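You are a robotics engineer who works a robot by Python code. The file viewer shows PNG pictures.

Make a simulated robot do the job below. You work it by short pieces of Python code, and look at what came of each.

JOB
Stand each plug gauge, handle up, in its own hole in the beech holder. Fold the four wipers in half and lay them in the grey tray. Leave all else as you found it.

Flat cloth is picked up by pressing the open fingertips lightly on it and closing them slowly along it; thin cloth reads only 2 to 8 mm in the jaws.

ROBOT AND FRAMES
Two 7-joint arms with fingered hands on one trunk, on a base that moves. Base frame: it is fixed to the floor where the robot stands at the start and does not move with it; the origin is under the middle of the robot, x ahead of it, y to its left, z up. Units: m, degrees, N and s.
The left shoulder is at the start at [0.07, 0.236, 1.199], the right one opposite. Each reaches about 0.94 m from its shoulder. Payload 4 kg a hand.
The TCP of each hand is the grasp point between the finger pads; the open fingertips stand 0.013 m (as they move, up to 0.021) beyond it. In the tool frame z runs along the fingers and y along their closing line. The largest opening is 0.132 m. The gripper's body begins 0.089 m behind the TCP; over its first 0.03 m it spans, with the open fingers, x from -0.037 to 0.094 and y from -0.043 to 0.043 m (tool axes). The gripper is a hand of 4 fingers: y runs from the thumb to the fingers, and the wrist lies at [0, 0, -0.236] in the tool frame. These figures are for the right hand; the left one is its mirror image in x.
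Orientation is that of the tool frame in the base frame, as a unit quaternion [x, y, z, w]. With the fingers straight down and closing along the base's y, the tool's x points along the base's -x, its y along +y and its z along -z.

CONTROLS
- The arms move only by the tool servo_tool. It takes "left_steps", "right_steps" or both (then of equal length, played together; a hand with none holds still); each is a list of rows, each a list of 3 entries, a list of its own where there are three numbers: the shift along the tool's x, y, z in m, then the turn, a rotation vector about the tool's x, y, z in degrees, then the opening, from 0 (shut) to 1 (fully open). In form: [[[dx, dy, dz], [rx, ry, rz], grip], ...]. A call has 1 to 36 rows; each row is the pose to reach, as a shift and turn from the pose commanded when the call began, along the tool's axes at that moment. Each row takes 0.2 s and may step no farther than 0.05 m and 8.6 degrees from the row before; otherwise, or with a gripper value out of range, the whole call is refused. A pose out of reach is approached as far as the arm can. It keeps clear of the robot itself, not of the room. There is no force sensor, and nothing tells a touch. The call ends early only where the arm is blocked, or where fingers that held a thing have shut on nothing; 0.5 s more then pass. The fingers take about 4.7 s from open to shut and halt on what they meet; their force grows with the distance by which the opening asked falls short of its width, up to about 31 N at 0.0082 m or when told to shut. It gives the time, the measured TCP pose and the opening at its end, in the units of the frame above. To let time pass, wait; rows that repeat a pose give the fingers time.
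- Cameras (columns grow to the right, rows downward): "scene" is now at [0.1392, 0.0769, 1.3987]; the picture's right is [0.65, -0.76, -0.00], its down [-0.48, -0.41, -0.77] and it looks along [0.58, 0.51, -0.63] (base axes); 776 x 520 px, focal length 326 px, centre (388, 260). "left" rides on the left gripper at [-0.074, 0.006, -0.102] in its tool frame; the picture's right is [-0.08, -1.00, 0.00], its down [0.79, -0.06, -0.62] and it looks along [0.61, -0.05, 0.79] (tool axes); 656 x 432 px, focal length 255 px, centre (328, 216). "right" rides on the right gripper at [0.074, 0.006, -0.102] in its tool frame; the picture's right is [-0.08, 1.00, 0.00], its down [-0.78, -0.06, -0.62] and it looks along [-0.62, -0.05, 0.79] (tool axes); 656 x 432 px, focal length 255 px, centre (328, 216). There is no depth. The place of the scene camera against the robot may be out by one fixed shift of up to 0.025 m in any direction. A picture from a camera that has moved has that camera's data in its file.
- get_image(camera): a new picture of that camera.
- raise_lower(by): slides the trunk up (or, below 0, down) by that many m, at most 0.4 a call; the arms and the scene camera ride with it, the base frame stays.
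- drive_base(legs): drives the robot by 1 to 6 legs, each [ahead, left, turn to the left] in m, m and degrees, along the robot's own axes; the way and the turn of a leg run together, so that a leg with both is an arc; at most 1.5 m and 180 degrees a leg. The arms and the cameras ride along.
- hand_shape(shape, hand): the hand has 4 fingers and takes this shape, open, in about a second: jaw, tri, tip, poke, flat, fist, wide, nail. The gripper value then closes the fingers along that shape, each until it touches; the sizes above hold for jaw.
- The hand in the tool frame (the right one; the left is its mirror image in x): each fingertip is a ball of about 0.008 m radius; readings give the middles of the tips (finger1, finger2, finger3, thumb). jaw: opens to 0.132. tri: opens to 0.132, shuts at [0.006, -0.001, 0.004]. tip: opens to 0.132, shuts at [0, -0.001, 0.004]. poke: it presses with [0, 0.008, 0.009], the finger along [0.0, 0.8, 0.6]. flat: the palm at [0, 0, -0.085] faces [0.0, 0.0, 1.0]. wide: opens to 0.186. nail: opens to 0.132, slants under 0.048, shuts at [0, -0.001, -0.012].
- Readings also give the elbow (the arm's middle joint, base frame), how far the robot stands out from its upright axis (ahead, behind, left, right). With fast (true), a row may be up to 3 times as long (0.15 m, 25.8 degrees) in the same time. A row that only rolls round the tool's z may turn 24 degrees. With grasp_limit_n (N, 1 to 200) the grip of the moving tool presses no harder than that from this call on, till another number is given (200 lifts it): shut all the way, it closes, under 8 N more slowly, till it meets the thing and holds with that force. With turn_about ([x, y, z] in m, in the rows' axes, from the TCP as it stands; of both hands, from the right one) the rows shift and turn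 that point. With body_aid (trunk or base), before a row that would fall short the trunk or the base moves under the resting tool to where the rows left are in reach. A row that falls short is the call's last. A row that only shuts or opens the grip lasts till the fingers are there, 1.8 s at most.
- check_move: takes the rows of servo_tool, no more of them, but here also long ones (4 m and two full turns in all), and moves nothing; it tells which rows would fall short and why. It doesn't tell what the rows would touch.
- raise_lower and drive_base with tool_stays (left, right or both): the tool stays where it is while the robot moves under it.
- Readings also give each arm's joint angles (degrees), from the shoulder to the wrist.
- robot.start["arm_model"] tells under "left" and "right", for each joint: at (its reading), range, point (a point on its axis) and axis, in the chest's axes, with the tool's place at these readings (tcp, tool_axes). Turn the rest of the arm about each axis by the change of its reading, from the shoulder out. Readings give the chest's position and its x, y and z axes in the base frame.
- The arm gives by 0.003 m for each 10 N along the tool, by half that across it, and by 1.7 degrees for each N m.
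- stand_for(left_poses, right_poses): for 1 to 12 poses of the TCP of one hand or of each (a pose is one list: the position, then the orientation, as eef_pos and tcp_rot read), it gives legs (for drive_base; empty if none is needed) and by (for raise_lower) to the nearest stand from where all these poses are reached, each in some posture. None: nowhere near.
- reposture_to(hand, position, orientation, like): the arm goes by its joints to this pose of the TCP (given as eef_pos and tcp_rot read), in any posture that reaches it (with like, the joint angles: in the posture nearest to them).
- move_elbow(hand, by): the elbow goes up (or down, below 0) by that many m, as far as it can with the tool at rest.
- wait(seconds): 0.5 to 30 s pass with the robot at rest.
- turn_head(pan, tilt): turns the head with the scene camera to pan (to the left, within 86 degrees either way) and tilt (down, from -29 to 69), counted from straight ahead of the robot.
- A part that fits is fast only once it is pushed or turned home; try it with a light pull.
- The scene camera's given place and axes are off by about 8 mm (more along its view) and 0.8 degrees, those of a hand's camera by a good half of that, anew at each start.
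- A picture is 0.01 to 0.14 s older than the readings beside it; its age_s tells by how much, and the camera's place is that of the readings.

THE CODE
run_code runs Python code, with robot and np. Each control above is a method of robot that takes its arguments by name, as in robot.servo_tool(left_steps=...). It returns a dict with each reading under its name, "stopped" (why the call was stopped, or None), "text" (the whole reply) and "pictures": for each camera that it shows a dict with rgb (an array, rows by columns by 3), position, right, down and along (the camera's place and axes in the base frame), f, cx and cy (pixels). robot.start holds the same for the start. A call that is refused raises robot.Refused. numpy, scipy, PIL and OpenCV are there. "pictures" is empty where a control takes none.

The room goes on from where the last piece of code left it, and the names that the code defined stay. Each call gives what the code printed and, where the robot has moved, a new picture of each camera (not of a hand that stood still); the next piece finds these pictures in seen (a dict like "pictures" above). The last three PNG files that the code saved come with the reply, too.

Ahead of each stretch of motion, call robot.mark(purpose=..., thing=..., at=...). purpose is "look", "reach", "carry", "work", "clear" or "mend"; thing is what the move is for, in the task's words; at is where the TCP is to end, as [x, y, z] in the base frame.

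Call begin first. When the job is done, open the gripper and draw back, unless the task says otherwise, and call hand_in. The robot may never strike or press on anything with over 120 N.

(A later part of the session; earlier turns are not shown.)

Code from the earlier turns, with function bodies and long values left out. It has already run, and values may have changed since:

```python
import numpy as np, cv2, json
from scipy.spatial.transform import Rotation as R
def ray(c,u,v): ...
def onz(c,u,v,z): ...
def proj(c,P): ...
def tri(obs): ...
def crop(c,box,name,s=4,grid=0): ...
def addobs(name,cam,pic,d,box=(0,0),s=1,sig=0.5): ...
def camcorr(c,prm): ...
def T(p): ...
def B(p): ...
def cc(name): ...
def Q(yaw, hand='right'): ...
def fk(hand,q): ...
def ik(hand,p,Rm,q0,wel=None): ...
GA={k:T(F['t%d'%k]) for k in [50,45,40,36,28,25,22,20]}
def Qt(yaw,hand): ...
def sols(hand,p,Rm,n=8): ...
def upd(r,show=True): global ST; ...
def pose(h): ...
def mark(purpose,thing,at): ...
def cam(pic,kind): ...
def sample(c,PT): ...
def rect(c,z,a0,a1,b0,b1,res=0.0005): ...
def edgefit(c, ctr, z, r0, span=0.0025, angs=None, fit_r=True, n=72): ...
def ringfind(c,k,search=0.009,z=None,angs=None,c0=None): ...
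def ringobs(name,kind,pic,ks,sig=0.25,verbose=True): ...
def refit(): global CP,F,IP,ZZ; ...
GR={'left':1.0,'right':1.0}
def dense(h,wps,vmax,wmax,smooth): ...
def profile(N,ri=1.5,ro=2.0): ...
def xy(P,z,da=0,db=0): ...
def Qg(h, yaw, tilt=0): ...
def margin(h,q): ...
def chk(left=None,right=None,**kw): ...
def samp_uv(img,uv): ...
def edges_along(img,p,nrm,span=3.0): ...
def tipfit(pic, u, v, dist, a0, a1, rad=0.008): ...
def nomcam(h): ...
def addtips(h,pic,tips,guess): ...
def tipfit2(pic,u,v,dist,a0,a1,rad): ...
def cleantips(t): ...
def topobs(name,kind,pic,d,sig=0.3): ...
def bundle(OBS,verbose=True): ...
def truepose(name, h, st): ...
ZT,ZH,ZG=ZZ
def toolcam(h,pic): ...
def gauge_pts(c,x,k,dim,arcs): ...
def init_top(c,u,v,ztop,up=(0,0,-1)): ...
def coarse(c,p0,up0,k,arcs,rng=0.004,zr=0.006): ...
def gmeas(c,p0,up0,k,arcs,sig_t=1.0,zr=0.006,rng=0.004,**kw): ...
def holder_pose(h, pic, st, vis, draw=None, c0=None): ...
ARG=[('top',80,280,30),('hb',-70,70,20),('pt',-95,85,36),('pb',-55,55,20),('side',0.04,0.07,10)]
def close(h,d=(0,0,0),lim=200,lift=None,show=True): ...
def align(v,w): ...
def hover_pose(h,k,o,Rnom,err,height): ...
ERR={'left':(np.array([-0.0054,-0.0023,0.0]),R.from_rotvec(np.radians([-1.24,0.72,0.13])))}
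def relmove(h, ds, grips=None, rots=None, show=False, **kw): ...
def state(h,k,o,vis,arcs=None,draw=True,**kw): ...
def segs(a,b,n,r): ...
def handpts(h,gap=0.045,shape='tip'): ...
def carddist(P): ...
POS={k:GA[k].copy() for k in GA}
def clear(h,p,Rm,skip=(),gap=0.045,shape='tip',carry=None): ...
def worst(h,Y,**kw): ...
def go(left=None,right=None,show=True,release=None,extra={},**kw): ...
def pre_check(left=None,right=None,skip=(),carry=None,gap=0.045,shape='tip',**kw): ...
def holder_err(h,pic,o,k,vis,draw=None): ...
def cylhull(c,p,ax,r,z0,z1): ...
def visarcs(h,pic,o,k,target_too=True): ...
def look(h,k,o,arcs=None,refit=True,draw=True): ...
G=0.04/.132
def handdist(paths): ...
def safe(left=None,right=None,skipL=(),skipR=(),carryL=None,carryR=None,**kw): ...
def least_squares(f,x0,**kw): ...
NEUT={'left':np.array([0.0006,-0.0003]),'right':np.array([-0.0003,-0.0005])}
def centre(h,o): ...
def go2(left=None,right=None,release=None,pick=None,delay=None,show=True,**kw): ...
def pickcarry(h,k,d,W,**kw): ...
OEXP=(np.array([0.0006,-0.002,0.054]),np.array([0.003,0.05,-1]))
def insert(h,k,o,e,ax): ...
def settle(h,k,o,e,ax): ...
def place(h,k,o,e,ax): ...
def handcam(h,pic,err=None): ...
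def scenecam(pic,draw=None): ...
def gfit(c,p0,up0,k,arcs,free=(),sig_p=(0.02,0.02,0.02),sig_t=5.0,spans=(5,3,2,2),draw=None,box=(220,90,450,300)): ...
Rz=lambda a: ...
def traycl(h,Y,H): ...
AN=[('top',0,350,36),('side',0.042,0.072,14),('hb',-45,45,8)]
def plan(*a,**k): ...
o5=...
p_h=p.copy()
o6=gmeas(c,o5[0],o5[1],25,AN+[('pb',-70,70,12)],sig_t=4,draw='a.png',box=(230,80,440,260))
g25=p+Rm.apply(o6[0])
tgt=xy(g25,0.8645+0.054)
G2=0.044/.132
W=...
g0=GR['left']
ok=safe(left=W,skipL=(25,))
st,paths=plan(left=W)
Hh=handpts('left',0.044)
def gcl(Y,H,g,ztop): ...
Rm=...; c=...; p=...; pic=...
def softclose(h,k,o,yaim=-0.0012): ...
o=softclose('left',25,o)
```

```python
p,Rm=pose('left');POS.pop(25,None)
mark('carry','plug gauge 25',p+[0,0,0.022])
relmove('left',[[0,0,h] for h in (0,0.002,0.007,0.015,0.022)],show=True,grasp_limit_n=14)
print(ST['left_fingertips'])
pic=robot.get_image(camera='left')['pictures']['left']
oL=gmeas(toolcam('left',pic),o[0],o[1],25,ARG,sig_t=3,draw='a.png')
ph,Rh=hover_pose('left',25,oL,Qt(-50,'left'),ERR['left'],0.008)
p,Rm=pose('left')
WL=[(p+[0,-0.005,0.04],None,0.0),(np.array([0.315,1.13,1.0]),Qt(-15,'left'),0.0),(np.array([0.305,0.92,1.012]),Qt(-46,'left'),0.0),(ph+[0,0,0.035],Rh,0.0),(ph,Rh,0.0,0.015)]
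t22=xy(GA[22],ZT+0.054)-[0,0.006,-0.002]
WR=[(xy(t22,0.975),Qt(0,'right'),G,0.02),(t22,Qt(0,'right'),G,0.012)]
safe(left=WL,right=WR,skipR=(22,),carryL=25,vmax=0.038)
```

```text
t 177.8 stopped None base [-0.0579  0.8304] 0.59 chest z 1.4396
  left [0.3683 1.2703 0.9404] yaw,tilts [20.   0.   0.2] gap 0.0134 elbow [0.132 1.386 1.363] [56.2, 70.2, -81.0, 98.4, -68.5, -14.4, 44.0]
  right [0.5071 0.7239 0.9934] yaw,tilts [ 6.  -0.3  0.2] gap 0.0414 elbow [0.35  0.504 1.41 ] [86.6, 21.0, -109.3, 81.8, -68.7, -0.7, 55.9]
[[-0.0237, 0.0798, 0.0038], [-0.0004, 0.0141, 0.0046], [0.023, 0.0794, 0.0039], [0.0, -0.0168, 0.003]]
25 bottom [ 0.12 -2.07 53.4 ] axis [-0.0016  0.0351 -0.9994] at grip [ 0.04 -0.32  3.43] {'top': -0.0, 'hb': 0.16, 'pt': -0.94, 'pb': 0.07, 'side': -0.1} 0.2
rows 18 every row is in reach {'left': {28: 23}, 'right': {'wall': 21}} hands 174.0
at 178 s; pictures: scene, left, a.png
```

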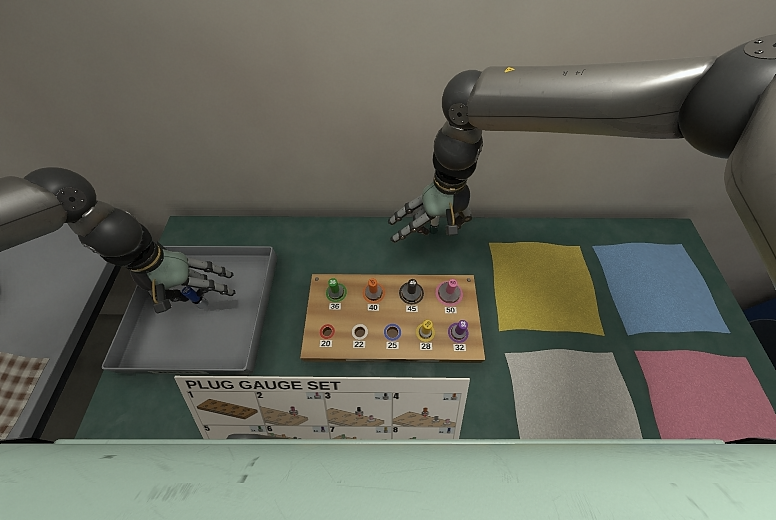

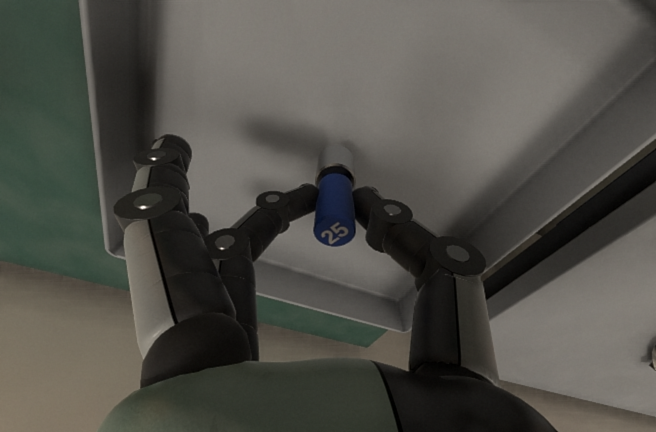

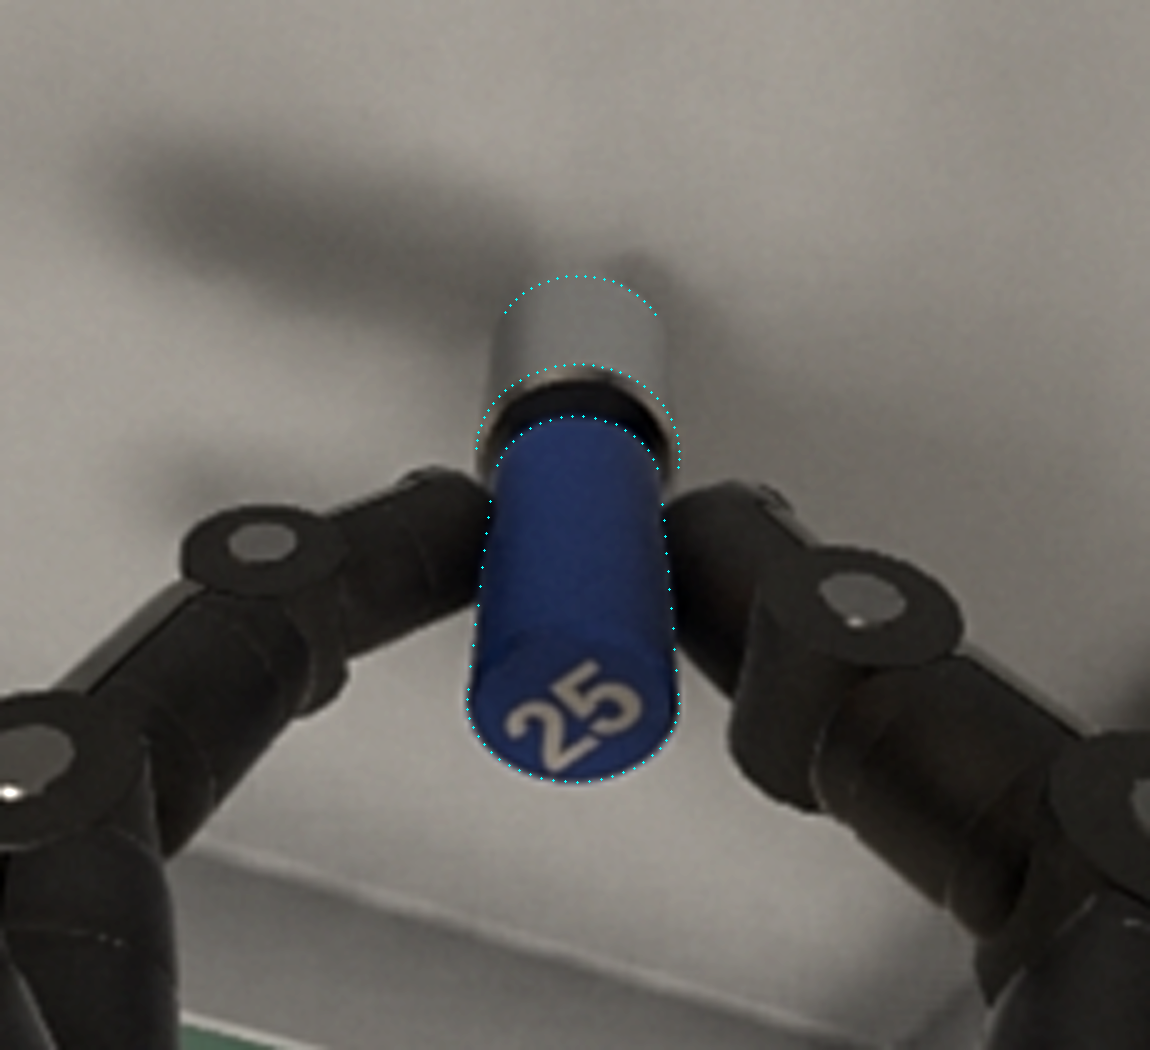

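```python
mark('carry','plug gauge 25',ph)
go(left=WL,right=WR,vmax=0.038)
oL,e,ax=look('left',25,oL)
```

```text
t 182.3 stopped None base [-0.0579  0.8304] 0.59 chest z 1.4358
  left [0.3061 0.8342 0.9556] yaw,tilts [-50.    0.7  -0.1] gap 0.0134 elbow [0.355 1.087 1.385] [83.7, 7.2, -115.3, 107.6, -66.6, -13.1, 48.3]
  right [0.5956 0.7152 0.9182] yaw,tilts [ 0.2 -0.3 -0. ] gap 0.0414 elbow [0.354 0.603 1.351] [78.1, 4.3, -115.8, 39.8, -63.0, 11.5, 41.5]
25 bottom [-0.14 -2.47 54.03] axis [ 0.012   0.0371 -0.9992] at grip [ 0.46 -0.62  4.07] {'top': 0.01, 'hb': 0.12, 'pt': -0.28, 'pb': 0.08, 'side': -0.05} 0.17
holder fit: n 167 med 0.15 dr 0.03 true-told [-5.3 -1.8  1.4] [-1.17  1.13  0.28]
bottom - hole [-1.42  1.26  9.2 ] axis [ 0.0117 -0.0105  0.9999]
at 182 s; pictures: scene, right, left, a.png, b.png
```

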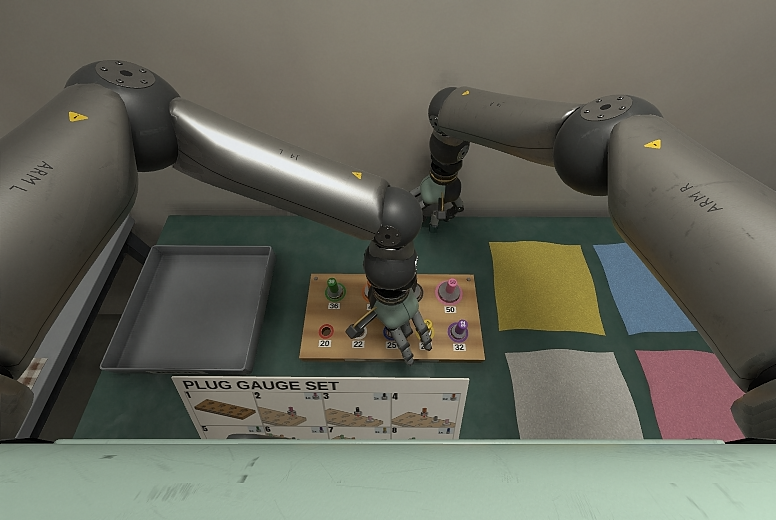

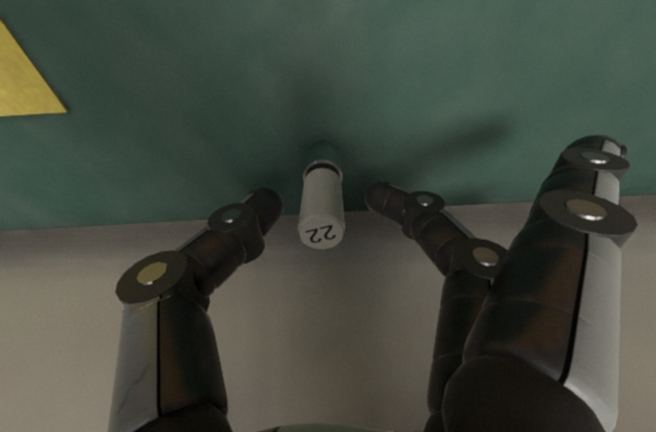

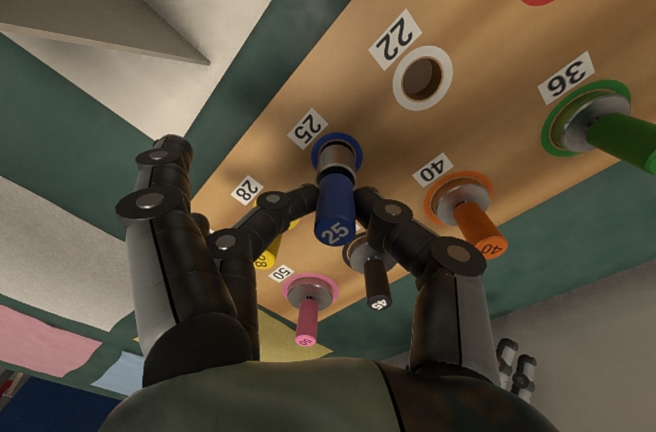

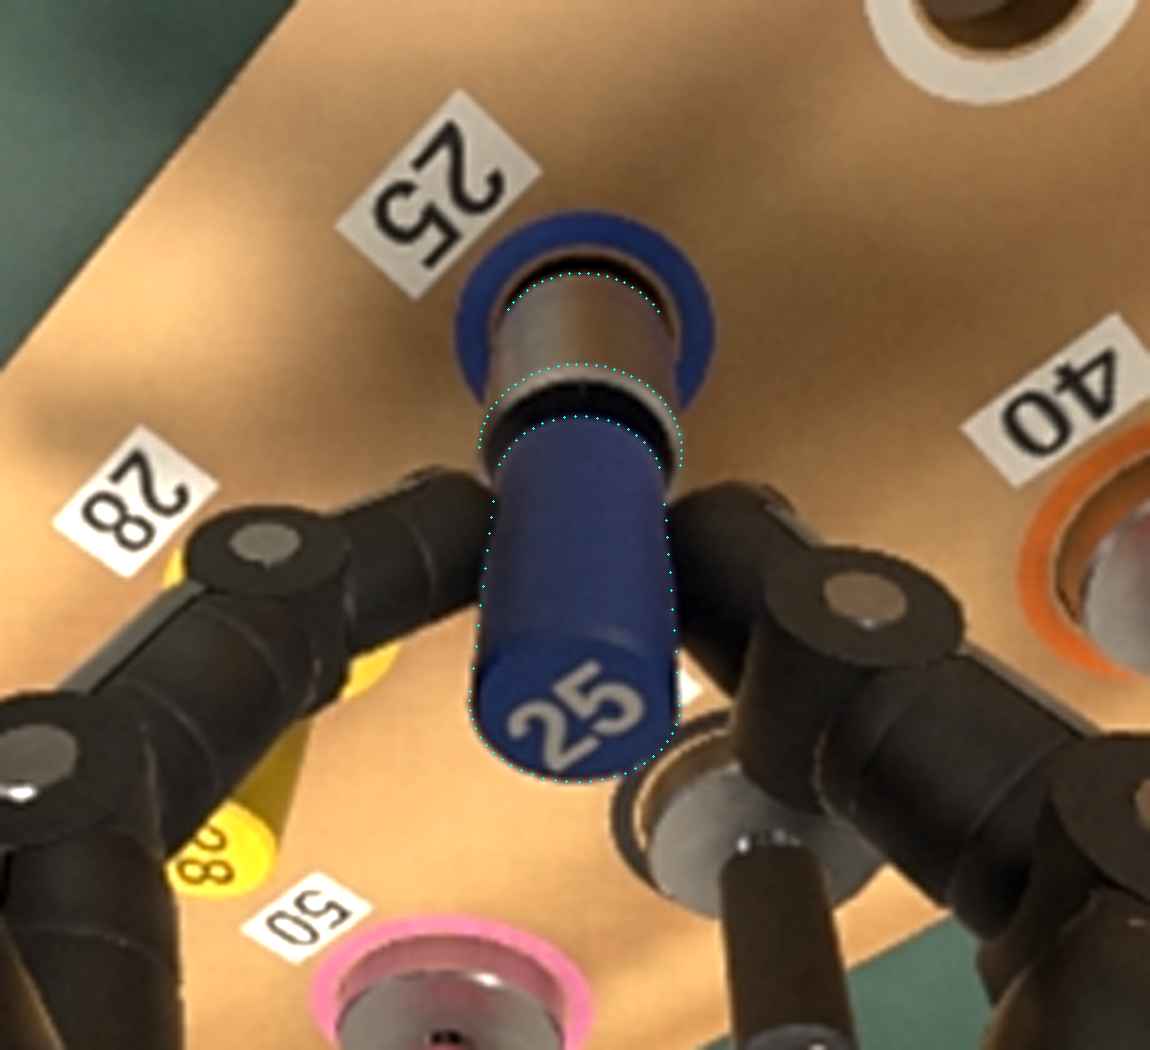

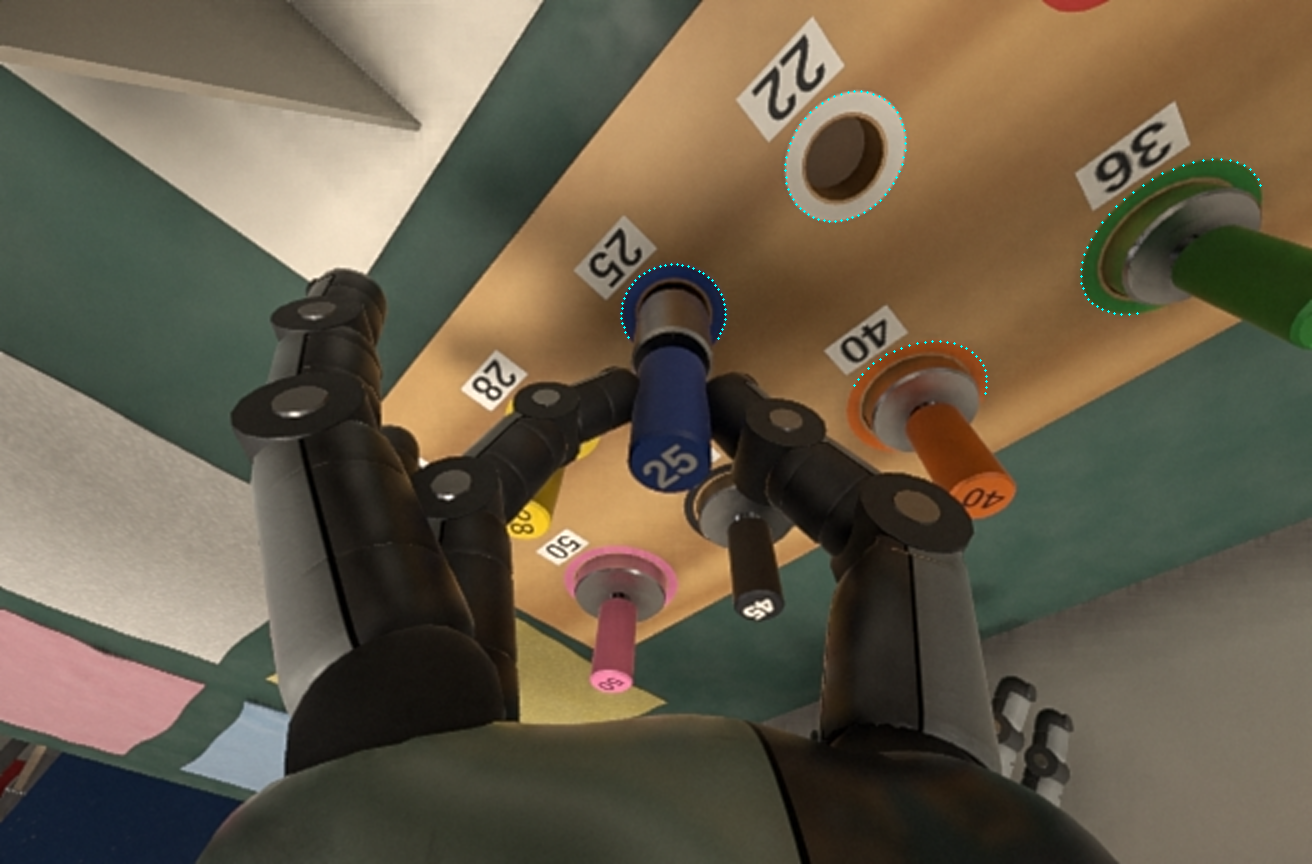

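```python
res=place('left',25,oL,e,ax);print(res[0])
```

```text
25 bottom [-0.03 -2.73 54.05] axis [ 0.0095  0.041  -0.9991] at grip [ 0.45 -0.68  4.09] {'top': -0.02, 'hb': 0.15, 'pt': -0.27, 'pb': 0.05, 'side': -0.13} 0.19
holder fit: n 167 med 0.13 dr 0.04 true-told [-5.3 -1.9  1.3] [-1.14  1.22  0.24]
bottom - hole [-0.66 -0.48  3.4 ] axis [ 0.0001 -0.0024  1.    ]
25 bottom [ 0.08 -2.66 53.31] axis [-0.0027  0.0406 -0.9992] at grip [-0.06 -0.63  3.35] {'top': -0.04, 'hb': 0.1, 'pt': -0.16, 'side': -0.13} 0.17
25 bottom [ 0.07 -2.67 53.31] axis [-0.0025  0.0408 -0.9992] at grip [-0.05 -0.63  3.35] {'top': -0.04, 'hb': 0.11, 'pt': -0.15, 'side': -0.14} 0.17
holder fit: n 159 med 0.13 dr 0.05 true-told [-5.4 -1.9  1.6] [-1.23  1.15  0.18]
bottom - hole [ 0.27  0.26 -4.9 ] axis [-0.001  -0.0008  1.    ]
top moved px [ 0.116  -0.2309]
t 185.8 stopped None base [-0.0579  0.8304] 0.59 chest z 1.4358
  left [0.3077 0.833  0.9256] yaw,tilts [-50.1   0.2  -0.7] gap 0.0134 elbow [0.352 1.086 1.365] [80.5, 6.8, -117.3, 104.0, -63.7, -15.8, 45.0]
  right [0.5959 0.7158 0.9182] yaw,tilts [ 0.2 -0.2 -0. ] gap 0.0414 elbow [0.353 0.605 1.351] [78.0, 4.0, -115.9, 39.3, -63.0, 11.7, 41.4]
25 bottom [-0.49 -2.65 52.9 ] axis [ 0.0077  0.0413 -0.9991] at grip [-0.1  -0.58  2.94] {'top': -0.04, 'hb': 0.07, 'pt': -0.03, 'side': -0.09} 0.13
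holder fit: n 131 med 0.09 dr 0.07 true-told [-5.3 -1.9  1.5] [-1.28  1.15  0.3 ]
bottom - hole [  0.87  -0.54 -20.76] axis [-0.0012  0.0001  1.    ]
True
at 186 s; pictures: scene, left, a.png, b.png
```

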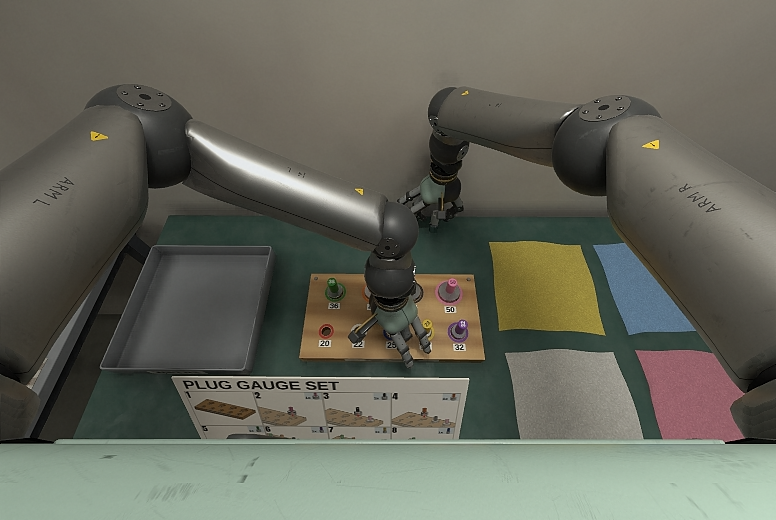

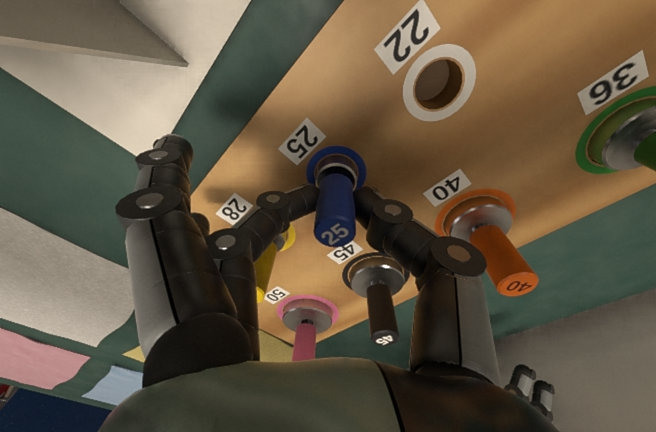

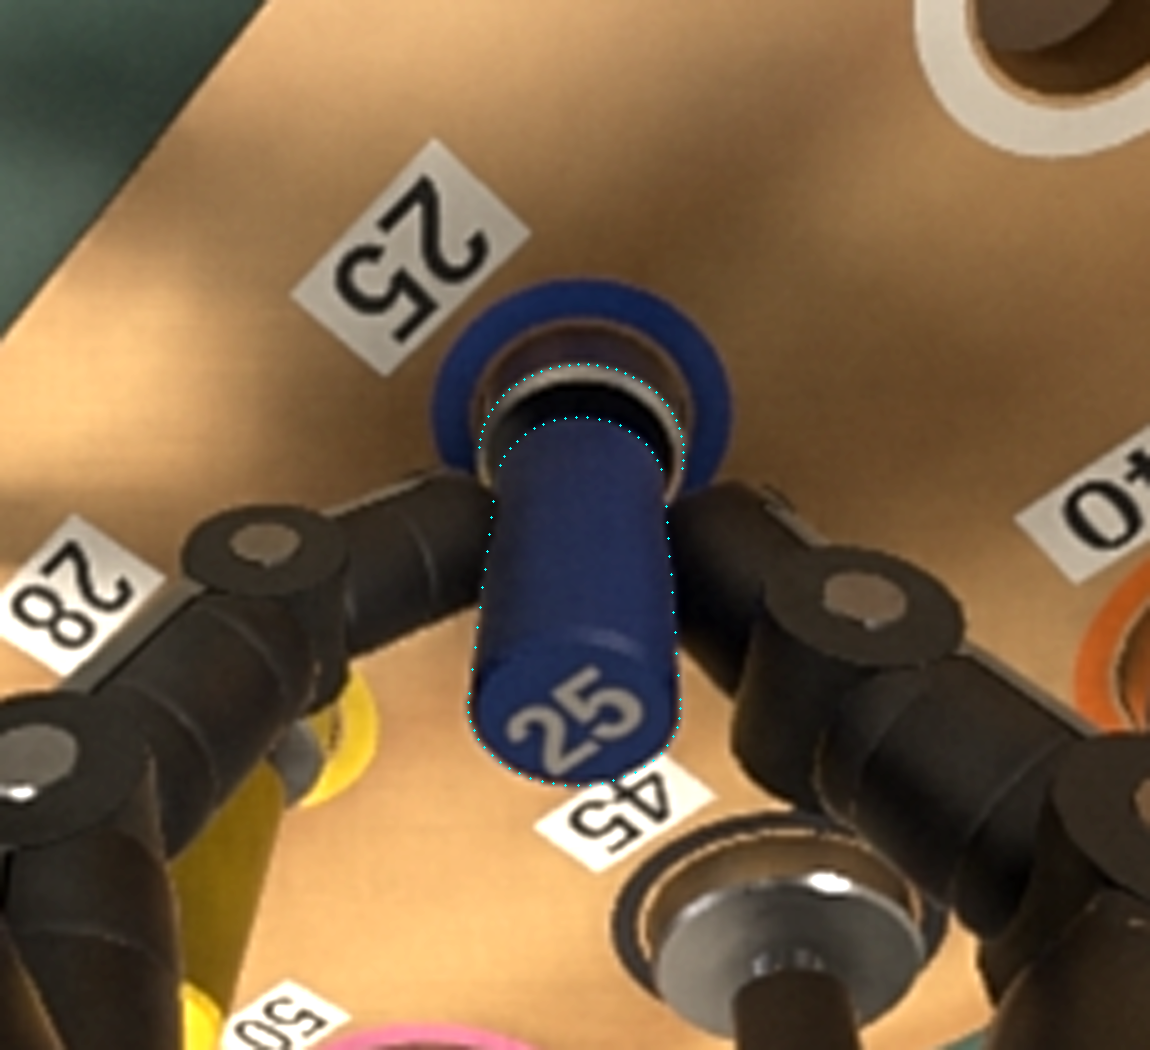

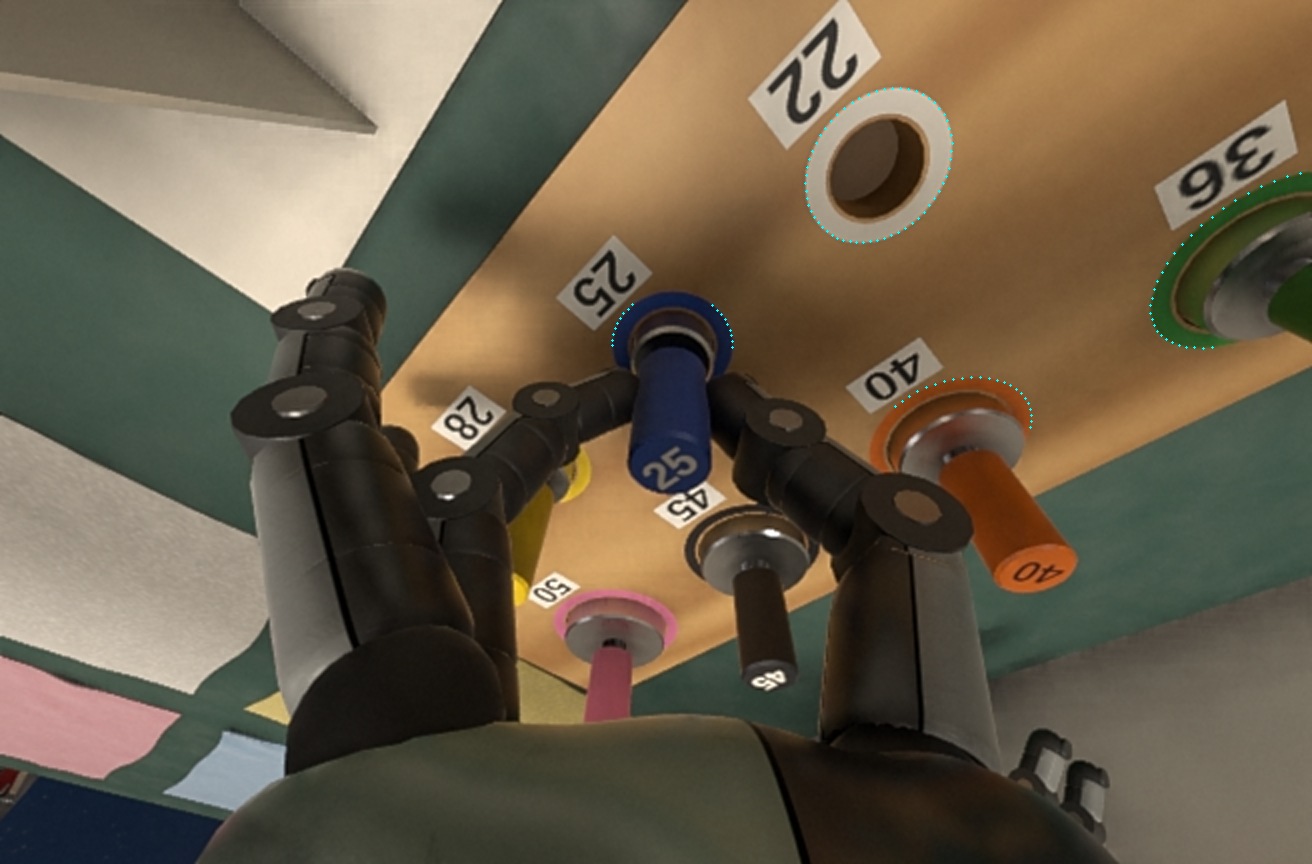

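```python
pic=robot.get_image(camera='right')['pictures']['right']
oR=gmeas(toolcam('right',pic),OEXP[0],np.array([0,0,-1.]),22,ARG,sig_t=1.5,rng=0.006,draw='a.png')
print(centre('right',oR)*1000)
p,Rm=pose('left')
t20=xy(GA[20],ZT+0.054)+[0.003,0.002,0]
for yw in (-80,-90,-100):
    WL=[(p+[0,0,0.052],None,G,0.025),(np.array([0.305,0.95,1.0]),Qt(-50,'left'),G),(np.array([0.29,1.2,1.0]),Qt(-65,'left'),G),(np.array([0.17,1.245,0.995]),Qt(yw+5,'left'),G),(xy(t20,0.975),Qt(yw,'left'),G),(t20,Qt(yw,'left'),G,0.016)]
    g0=GR['left'];GR['left']=G
    print(yw,safe(left=WL,skipL=(25,20)));GR['left']=g0
```

```text
22 bottom [ 0.97 -1.08 54.25] axis [-0.0003 -0.0085 -1.    ] at grip [ 0.95 -1.51  4.26] {'top': -0.08, 'hb': 0.1, 'pt': -0.2, 'pb': 0.48, 'side': -0.16} 0.23
[ 1.2525 -1.0179  0.    ]
rows 21 every row is in reach {'left': {'card': 25, 40: 31, 28: 19}} hands 171.0
-80 True
rows 21 every row is in reach {'left': {'card': 31, 40: 31, 28: 19}} hands 171.0
-90 True
rows 22 every row is in reach {'left': {'card': 35, 40: 31, 28: 19}} hands 171.0
-100 True
at 186 s; pictures: scene, a.png
```

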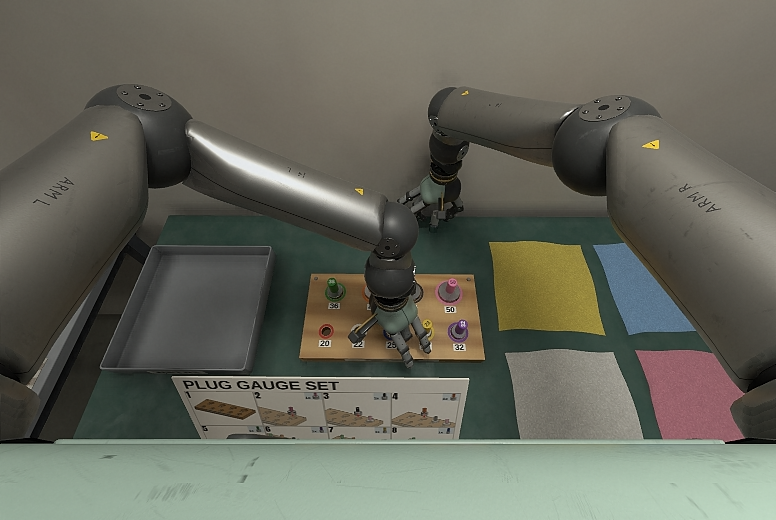

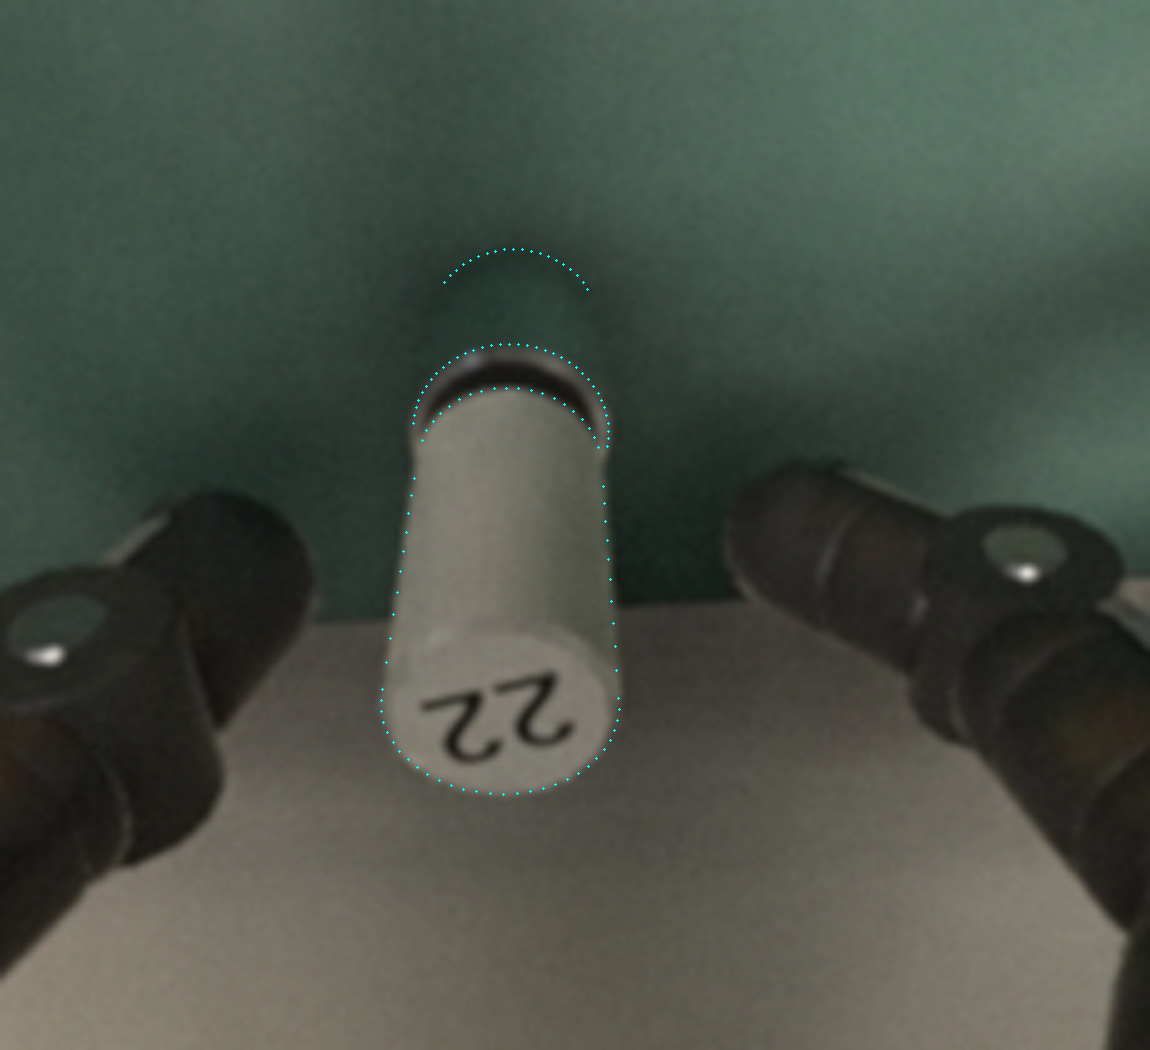

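```python
yw=-90
WL=[(p+[0,0,0.052],None,G,0.025),(np.array([0.305,0.95,1.0]),Qt(-50,'left'),G),(np.array([0.29,1.2,1.0]),Qt(-65,'left'),G),(np.array([0.17,1.245,0.995]),Qt(yw+5,'left'),G),(xy(t20,0.975),Qt(yw,'left'),G),(t20,Qt(yw,'left'),G,0.016)]
mark('reach','plug gauge 20',t20)
go(left=WL,release=('left',G))
pic=robot.get_image(camera='left')['pictures']['left']
oL=gmeas(toolcam('left',pic),OEXP[0],np.array([0,0,-1.]),20,ARG,sig_t=1.5,rng=0.007,draw='a.png');print(centre('left',oL)*1000)
pic=robot.get_image(camera='right')['pictures']['right']
oR=gmeas(toolcam('right',pic),oR[0],oR[1],22,ARG,sig_t=1.5);print(centre('right',oR)*1000)
```

```text
t 192.3 stopped None base [-0.0579  0.8304] 0.59 chest z 1.4394
  left [0.0771 1.2238 0.9145] yaw,tilts [-89.7   0.   -0. ] gap 0.039 elbow [-0.016  1.416  1.433] [57.9, 96.8, -126.3, 134.0, -27.3, -36.9, -77.4]
  right [0.595  0.7167 0.9182] yaw,tilts [ 0.2 -0.2 -0.1] gap 0.0414 elbow [0.353 0.609 1.351] [77.7, 3.4, -116.9, 38.1, -62.3, 12.8, 41.3]
20 bottom [ 2.35  1.99 54.48] axis [ 0.014  -0.0005 -0.9999] at grip [3.05 1.97 4.49] {'top': 0.01, 'hb': 0.15, 'pt': -0.19, 'pb': 0.1, 'side': -0.0} 0.2
[2.4683 2.2709 0.    ]
22 bottom [ 0.07 -2.05 54.4 ] axis [-0.0003 -0.0068 -1.    ] at grip [ 0.05 -2.39  4.4 ] {'top': -0.04, 'hb': 0.07, 'pt': -0.18, 'pb': 0.3, 'side': -0.04} 0.22
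[ 0.3535 -1.8959  0.    ]
at 192 s; pictures: scene, left, a.png
```

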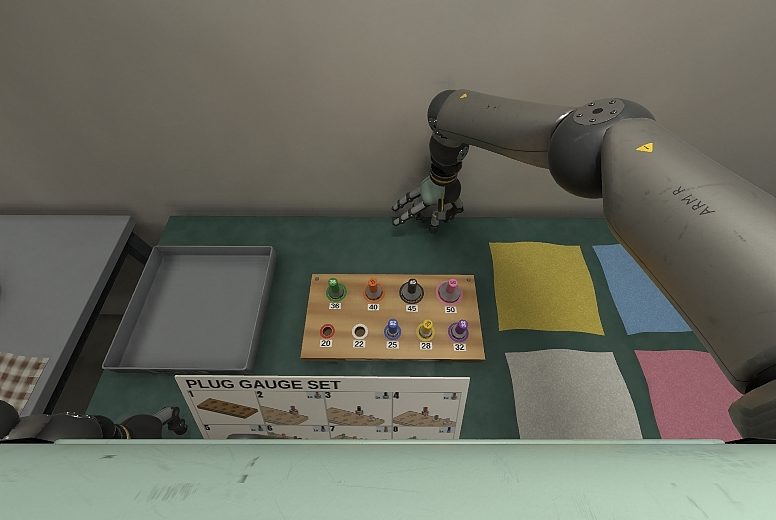

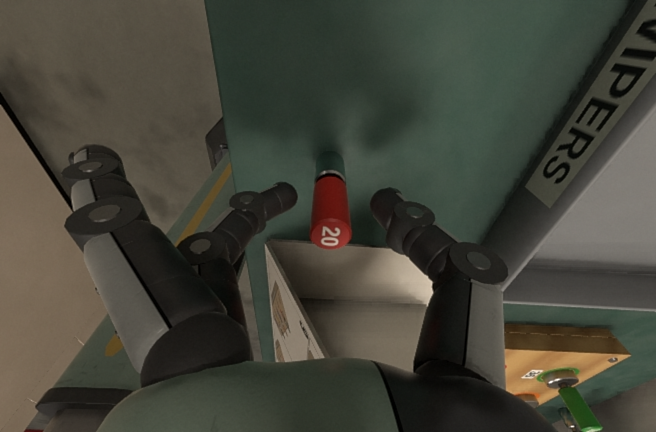

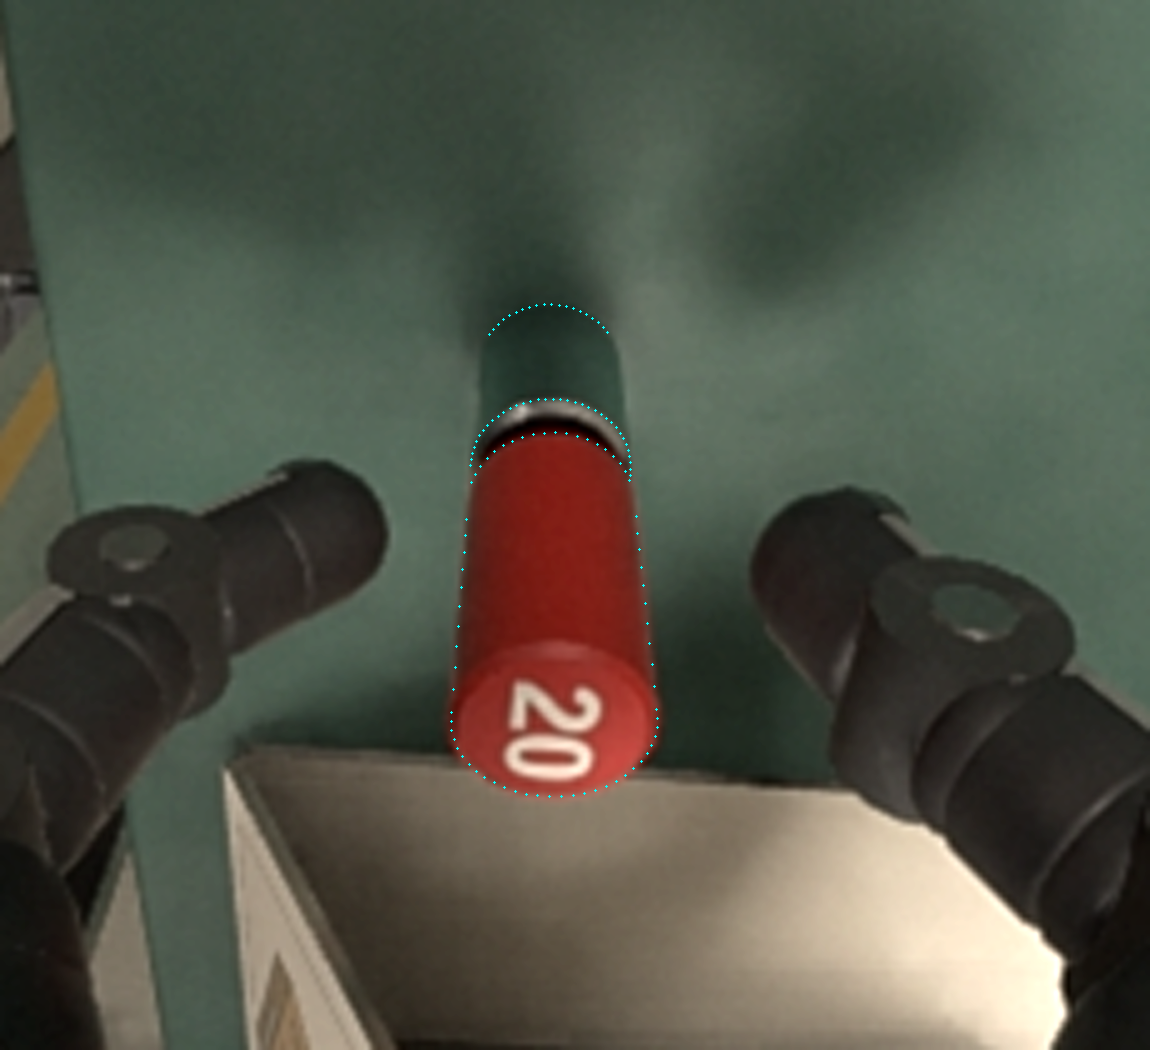

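```python
D={};st={};z=[0,0,0];g=0.034/.132
for h,o_,ya in (('left',oL,-0.0008),('right',oR,-0.001)):
    d=centre(h,o_);d[1]+=NEUT[h][1]-ya;D[h]=d;dl=d.tolist()
    st[h+'_steps']=[[dl,z,g],[dl,z,g],[dl,z,0.0],[dl,z,0.0]]
mark('reach','plug gauges 22 and 20',pose('right')[0])
r=robot.servo_tool(**st,grasp_limit_n=7);GR['left']=GR['right']=0.0;upd(r)
print(r['left_fingertips'],r['right_fingertips'])
oL=gmeas(toolcam('left',robot.get_image(camera='left')['pictures']['left']),oL[0]-D['left'],oL[1],20,ARG,sig_t=2,draw='a.png')
oR=gmeas(toolcam('right',robot.get_image(camera='right')['pictures']['right']),oR[0]-D['right'],oR[1],22,ARG,sig_t=2,draw='b.png')
```

```text
t 195.5 stopped None base [-0.0579  0.8304] 0.59 chest z 1.4393
  left [0.0738 1.2211 0.9139] yaw,tilts [-89.7   0.   -0. ] gap 0.017 elbow [-0.016  1.417  1.432] [57.5, 96.6, -126.8, 134.3, -26.4, -37.5, -77.8]
  right [0.5955 0.7145 0.9182] yaw,tilts [ 0.2 -0.2 -0.1] gap 0.016 elbow [0.352 0.607 1.351] [77.7, 3.7, -116.9, 38.1, -62.3, 12.8, 41.1]
[[-0.0229, 0.0875, -0.0002], [0.0004, 0.0148, 0.0047], [0.0229, 0.0889, -0.001], [-0.0006, -0.0171, 0.0032]] [[0.0225, 0.0812, 0.0032], [-0.0002, 0.0147, 0.0055], [-0.0229, 0.0782, 0.0041], [-0.0007, -0.0176, 0.0034]]
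20 bottom [-0.35 -1.44 54.3 ] axis [ 0.0163  0.008  -0.9998] at grip [ 0.46 -1.04  4.31] {'top': -0.04, 'hb': 0.21, 'pt': -0.32, 'pb': 0.06, 'side': 0.19} 0.23
22 bottom [-0.   -1.5  54.15] axis [-0.0072  0.0073 -0.9999] at grip [-0.36 -1.13  4.15] {'top': -0.05, 'hb': 0.15, 'pt': -0.08, 'pb': 0.25, 'side': -0.02} 0.24
at 196 s; pictures: scene, right, left, a.png, b.png
```

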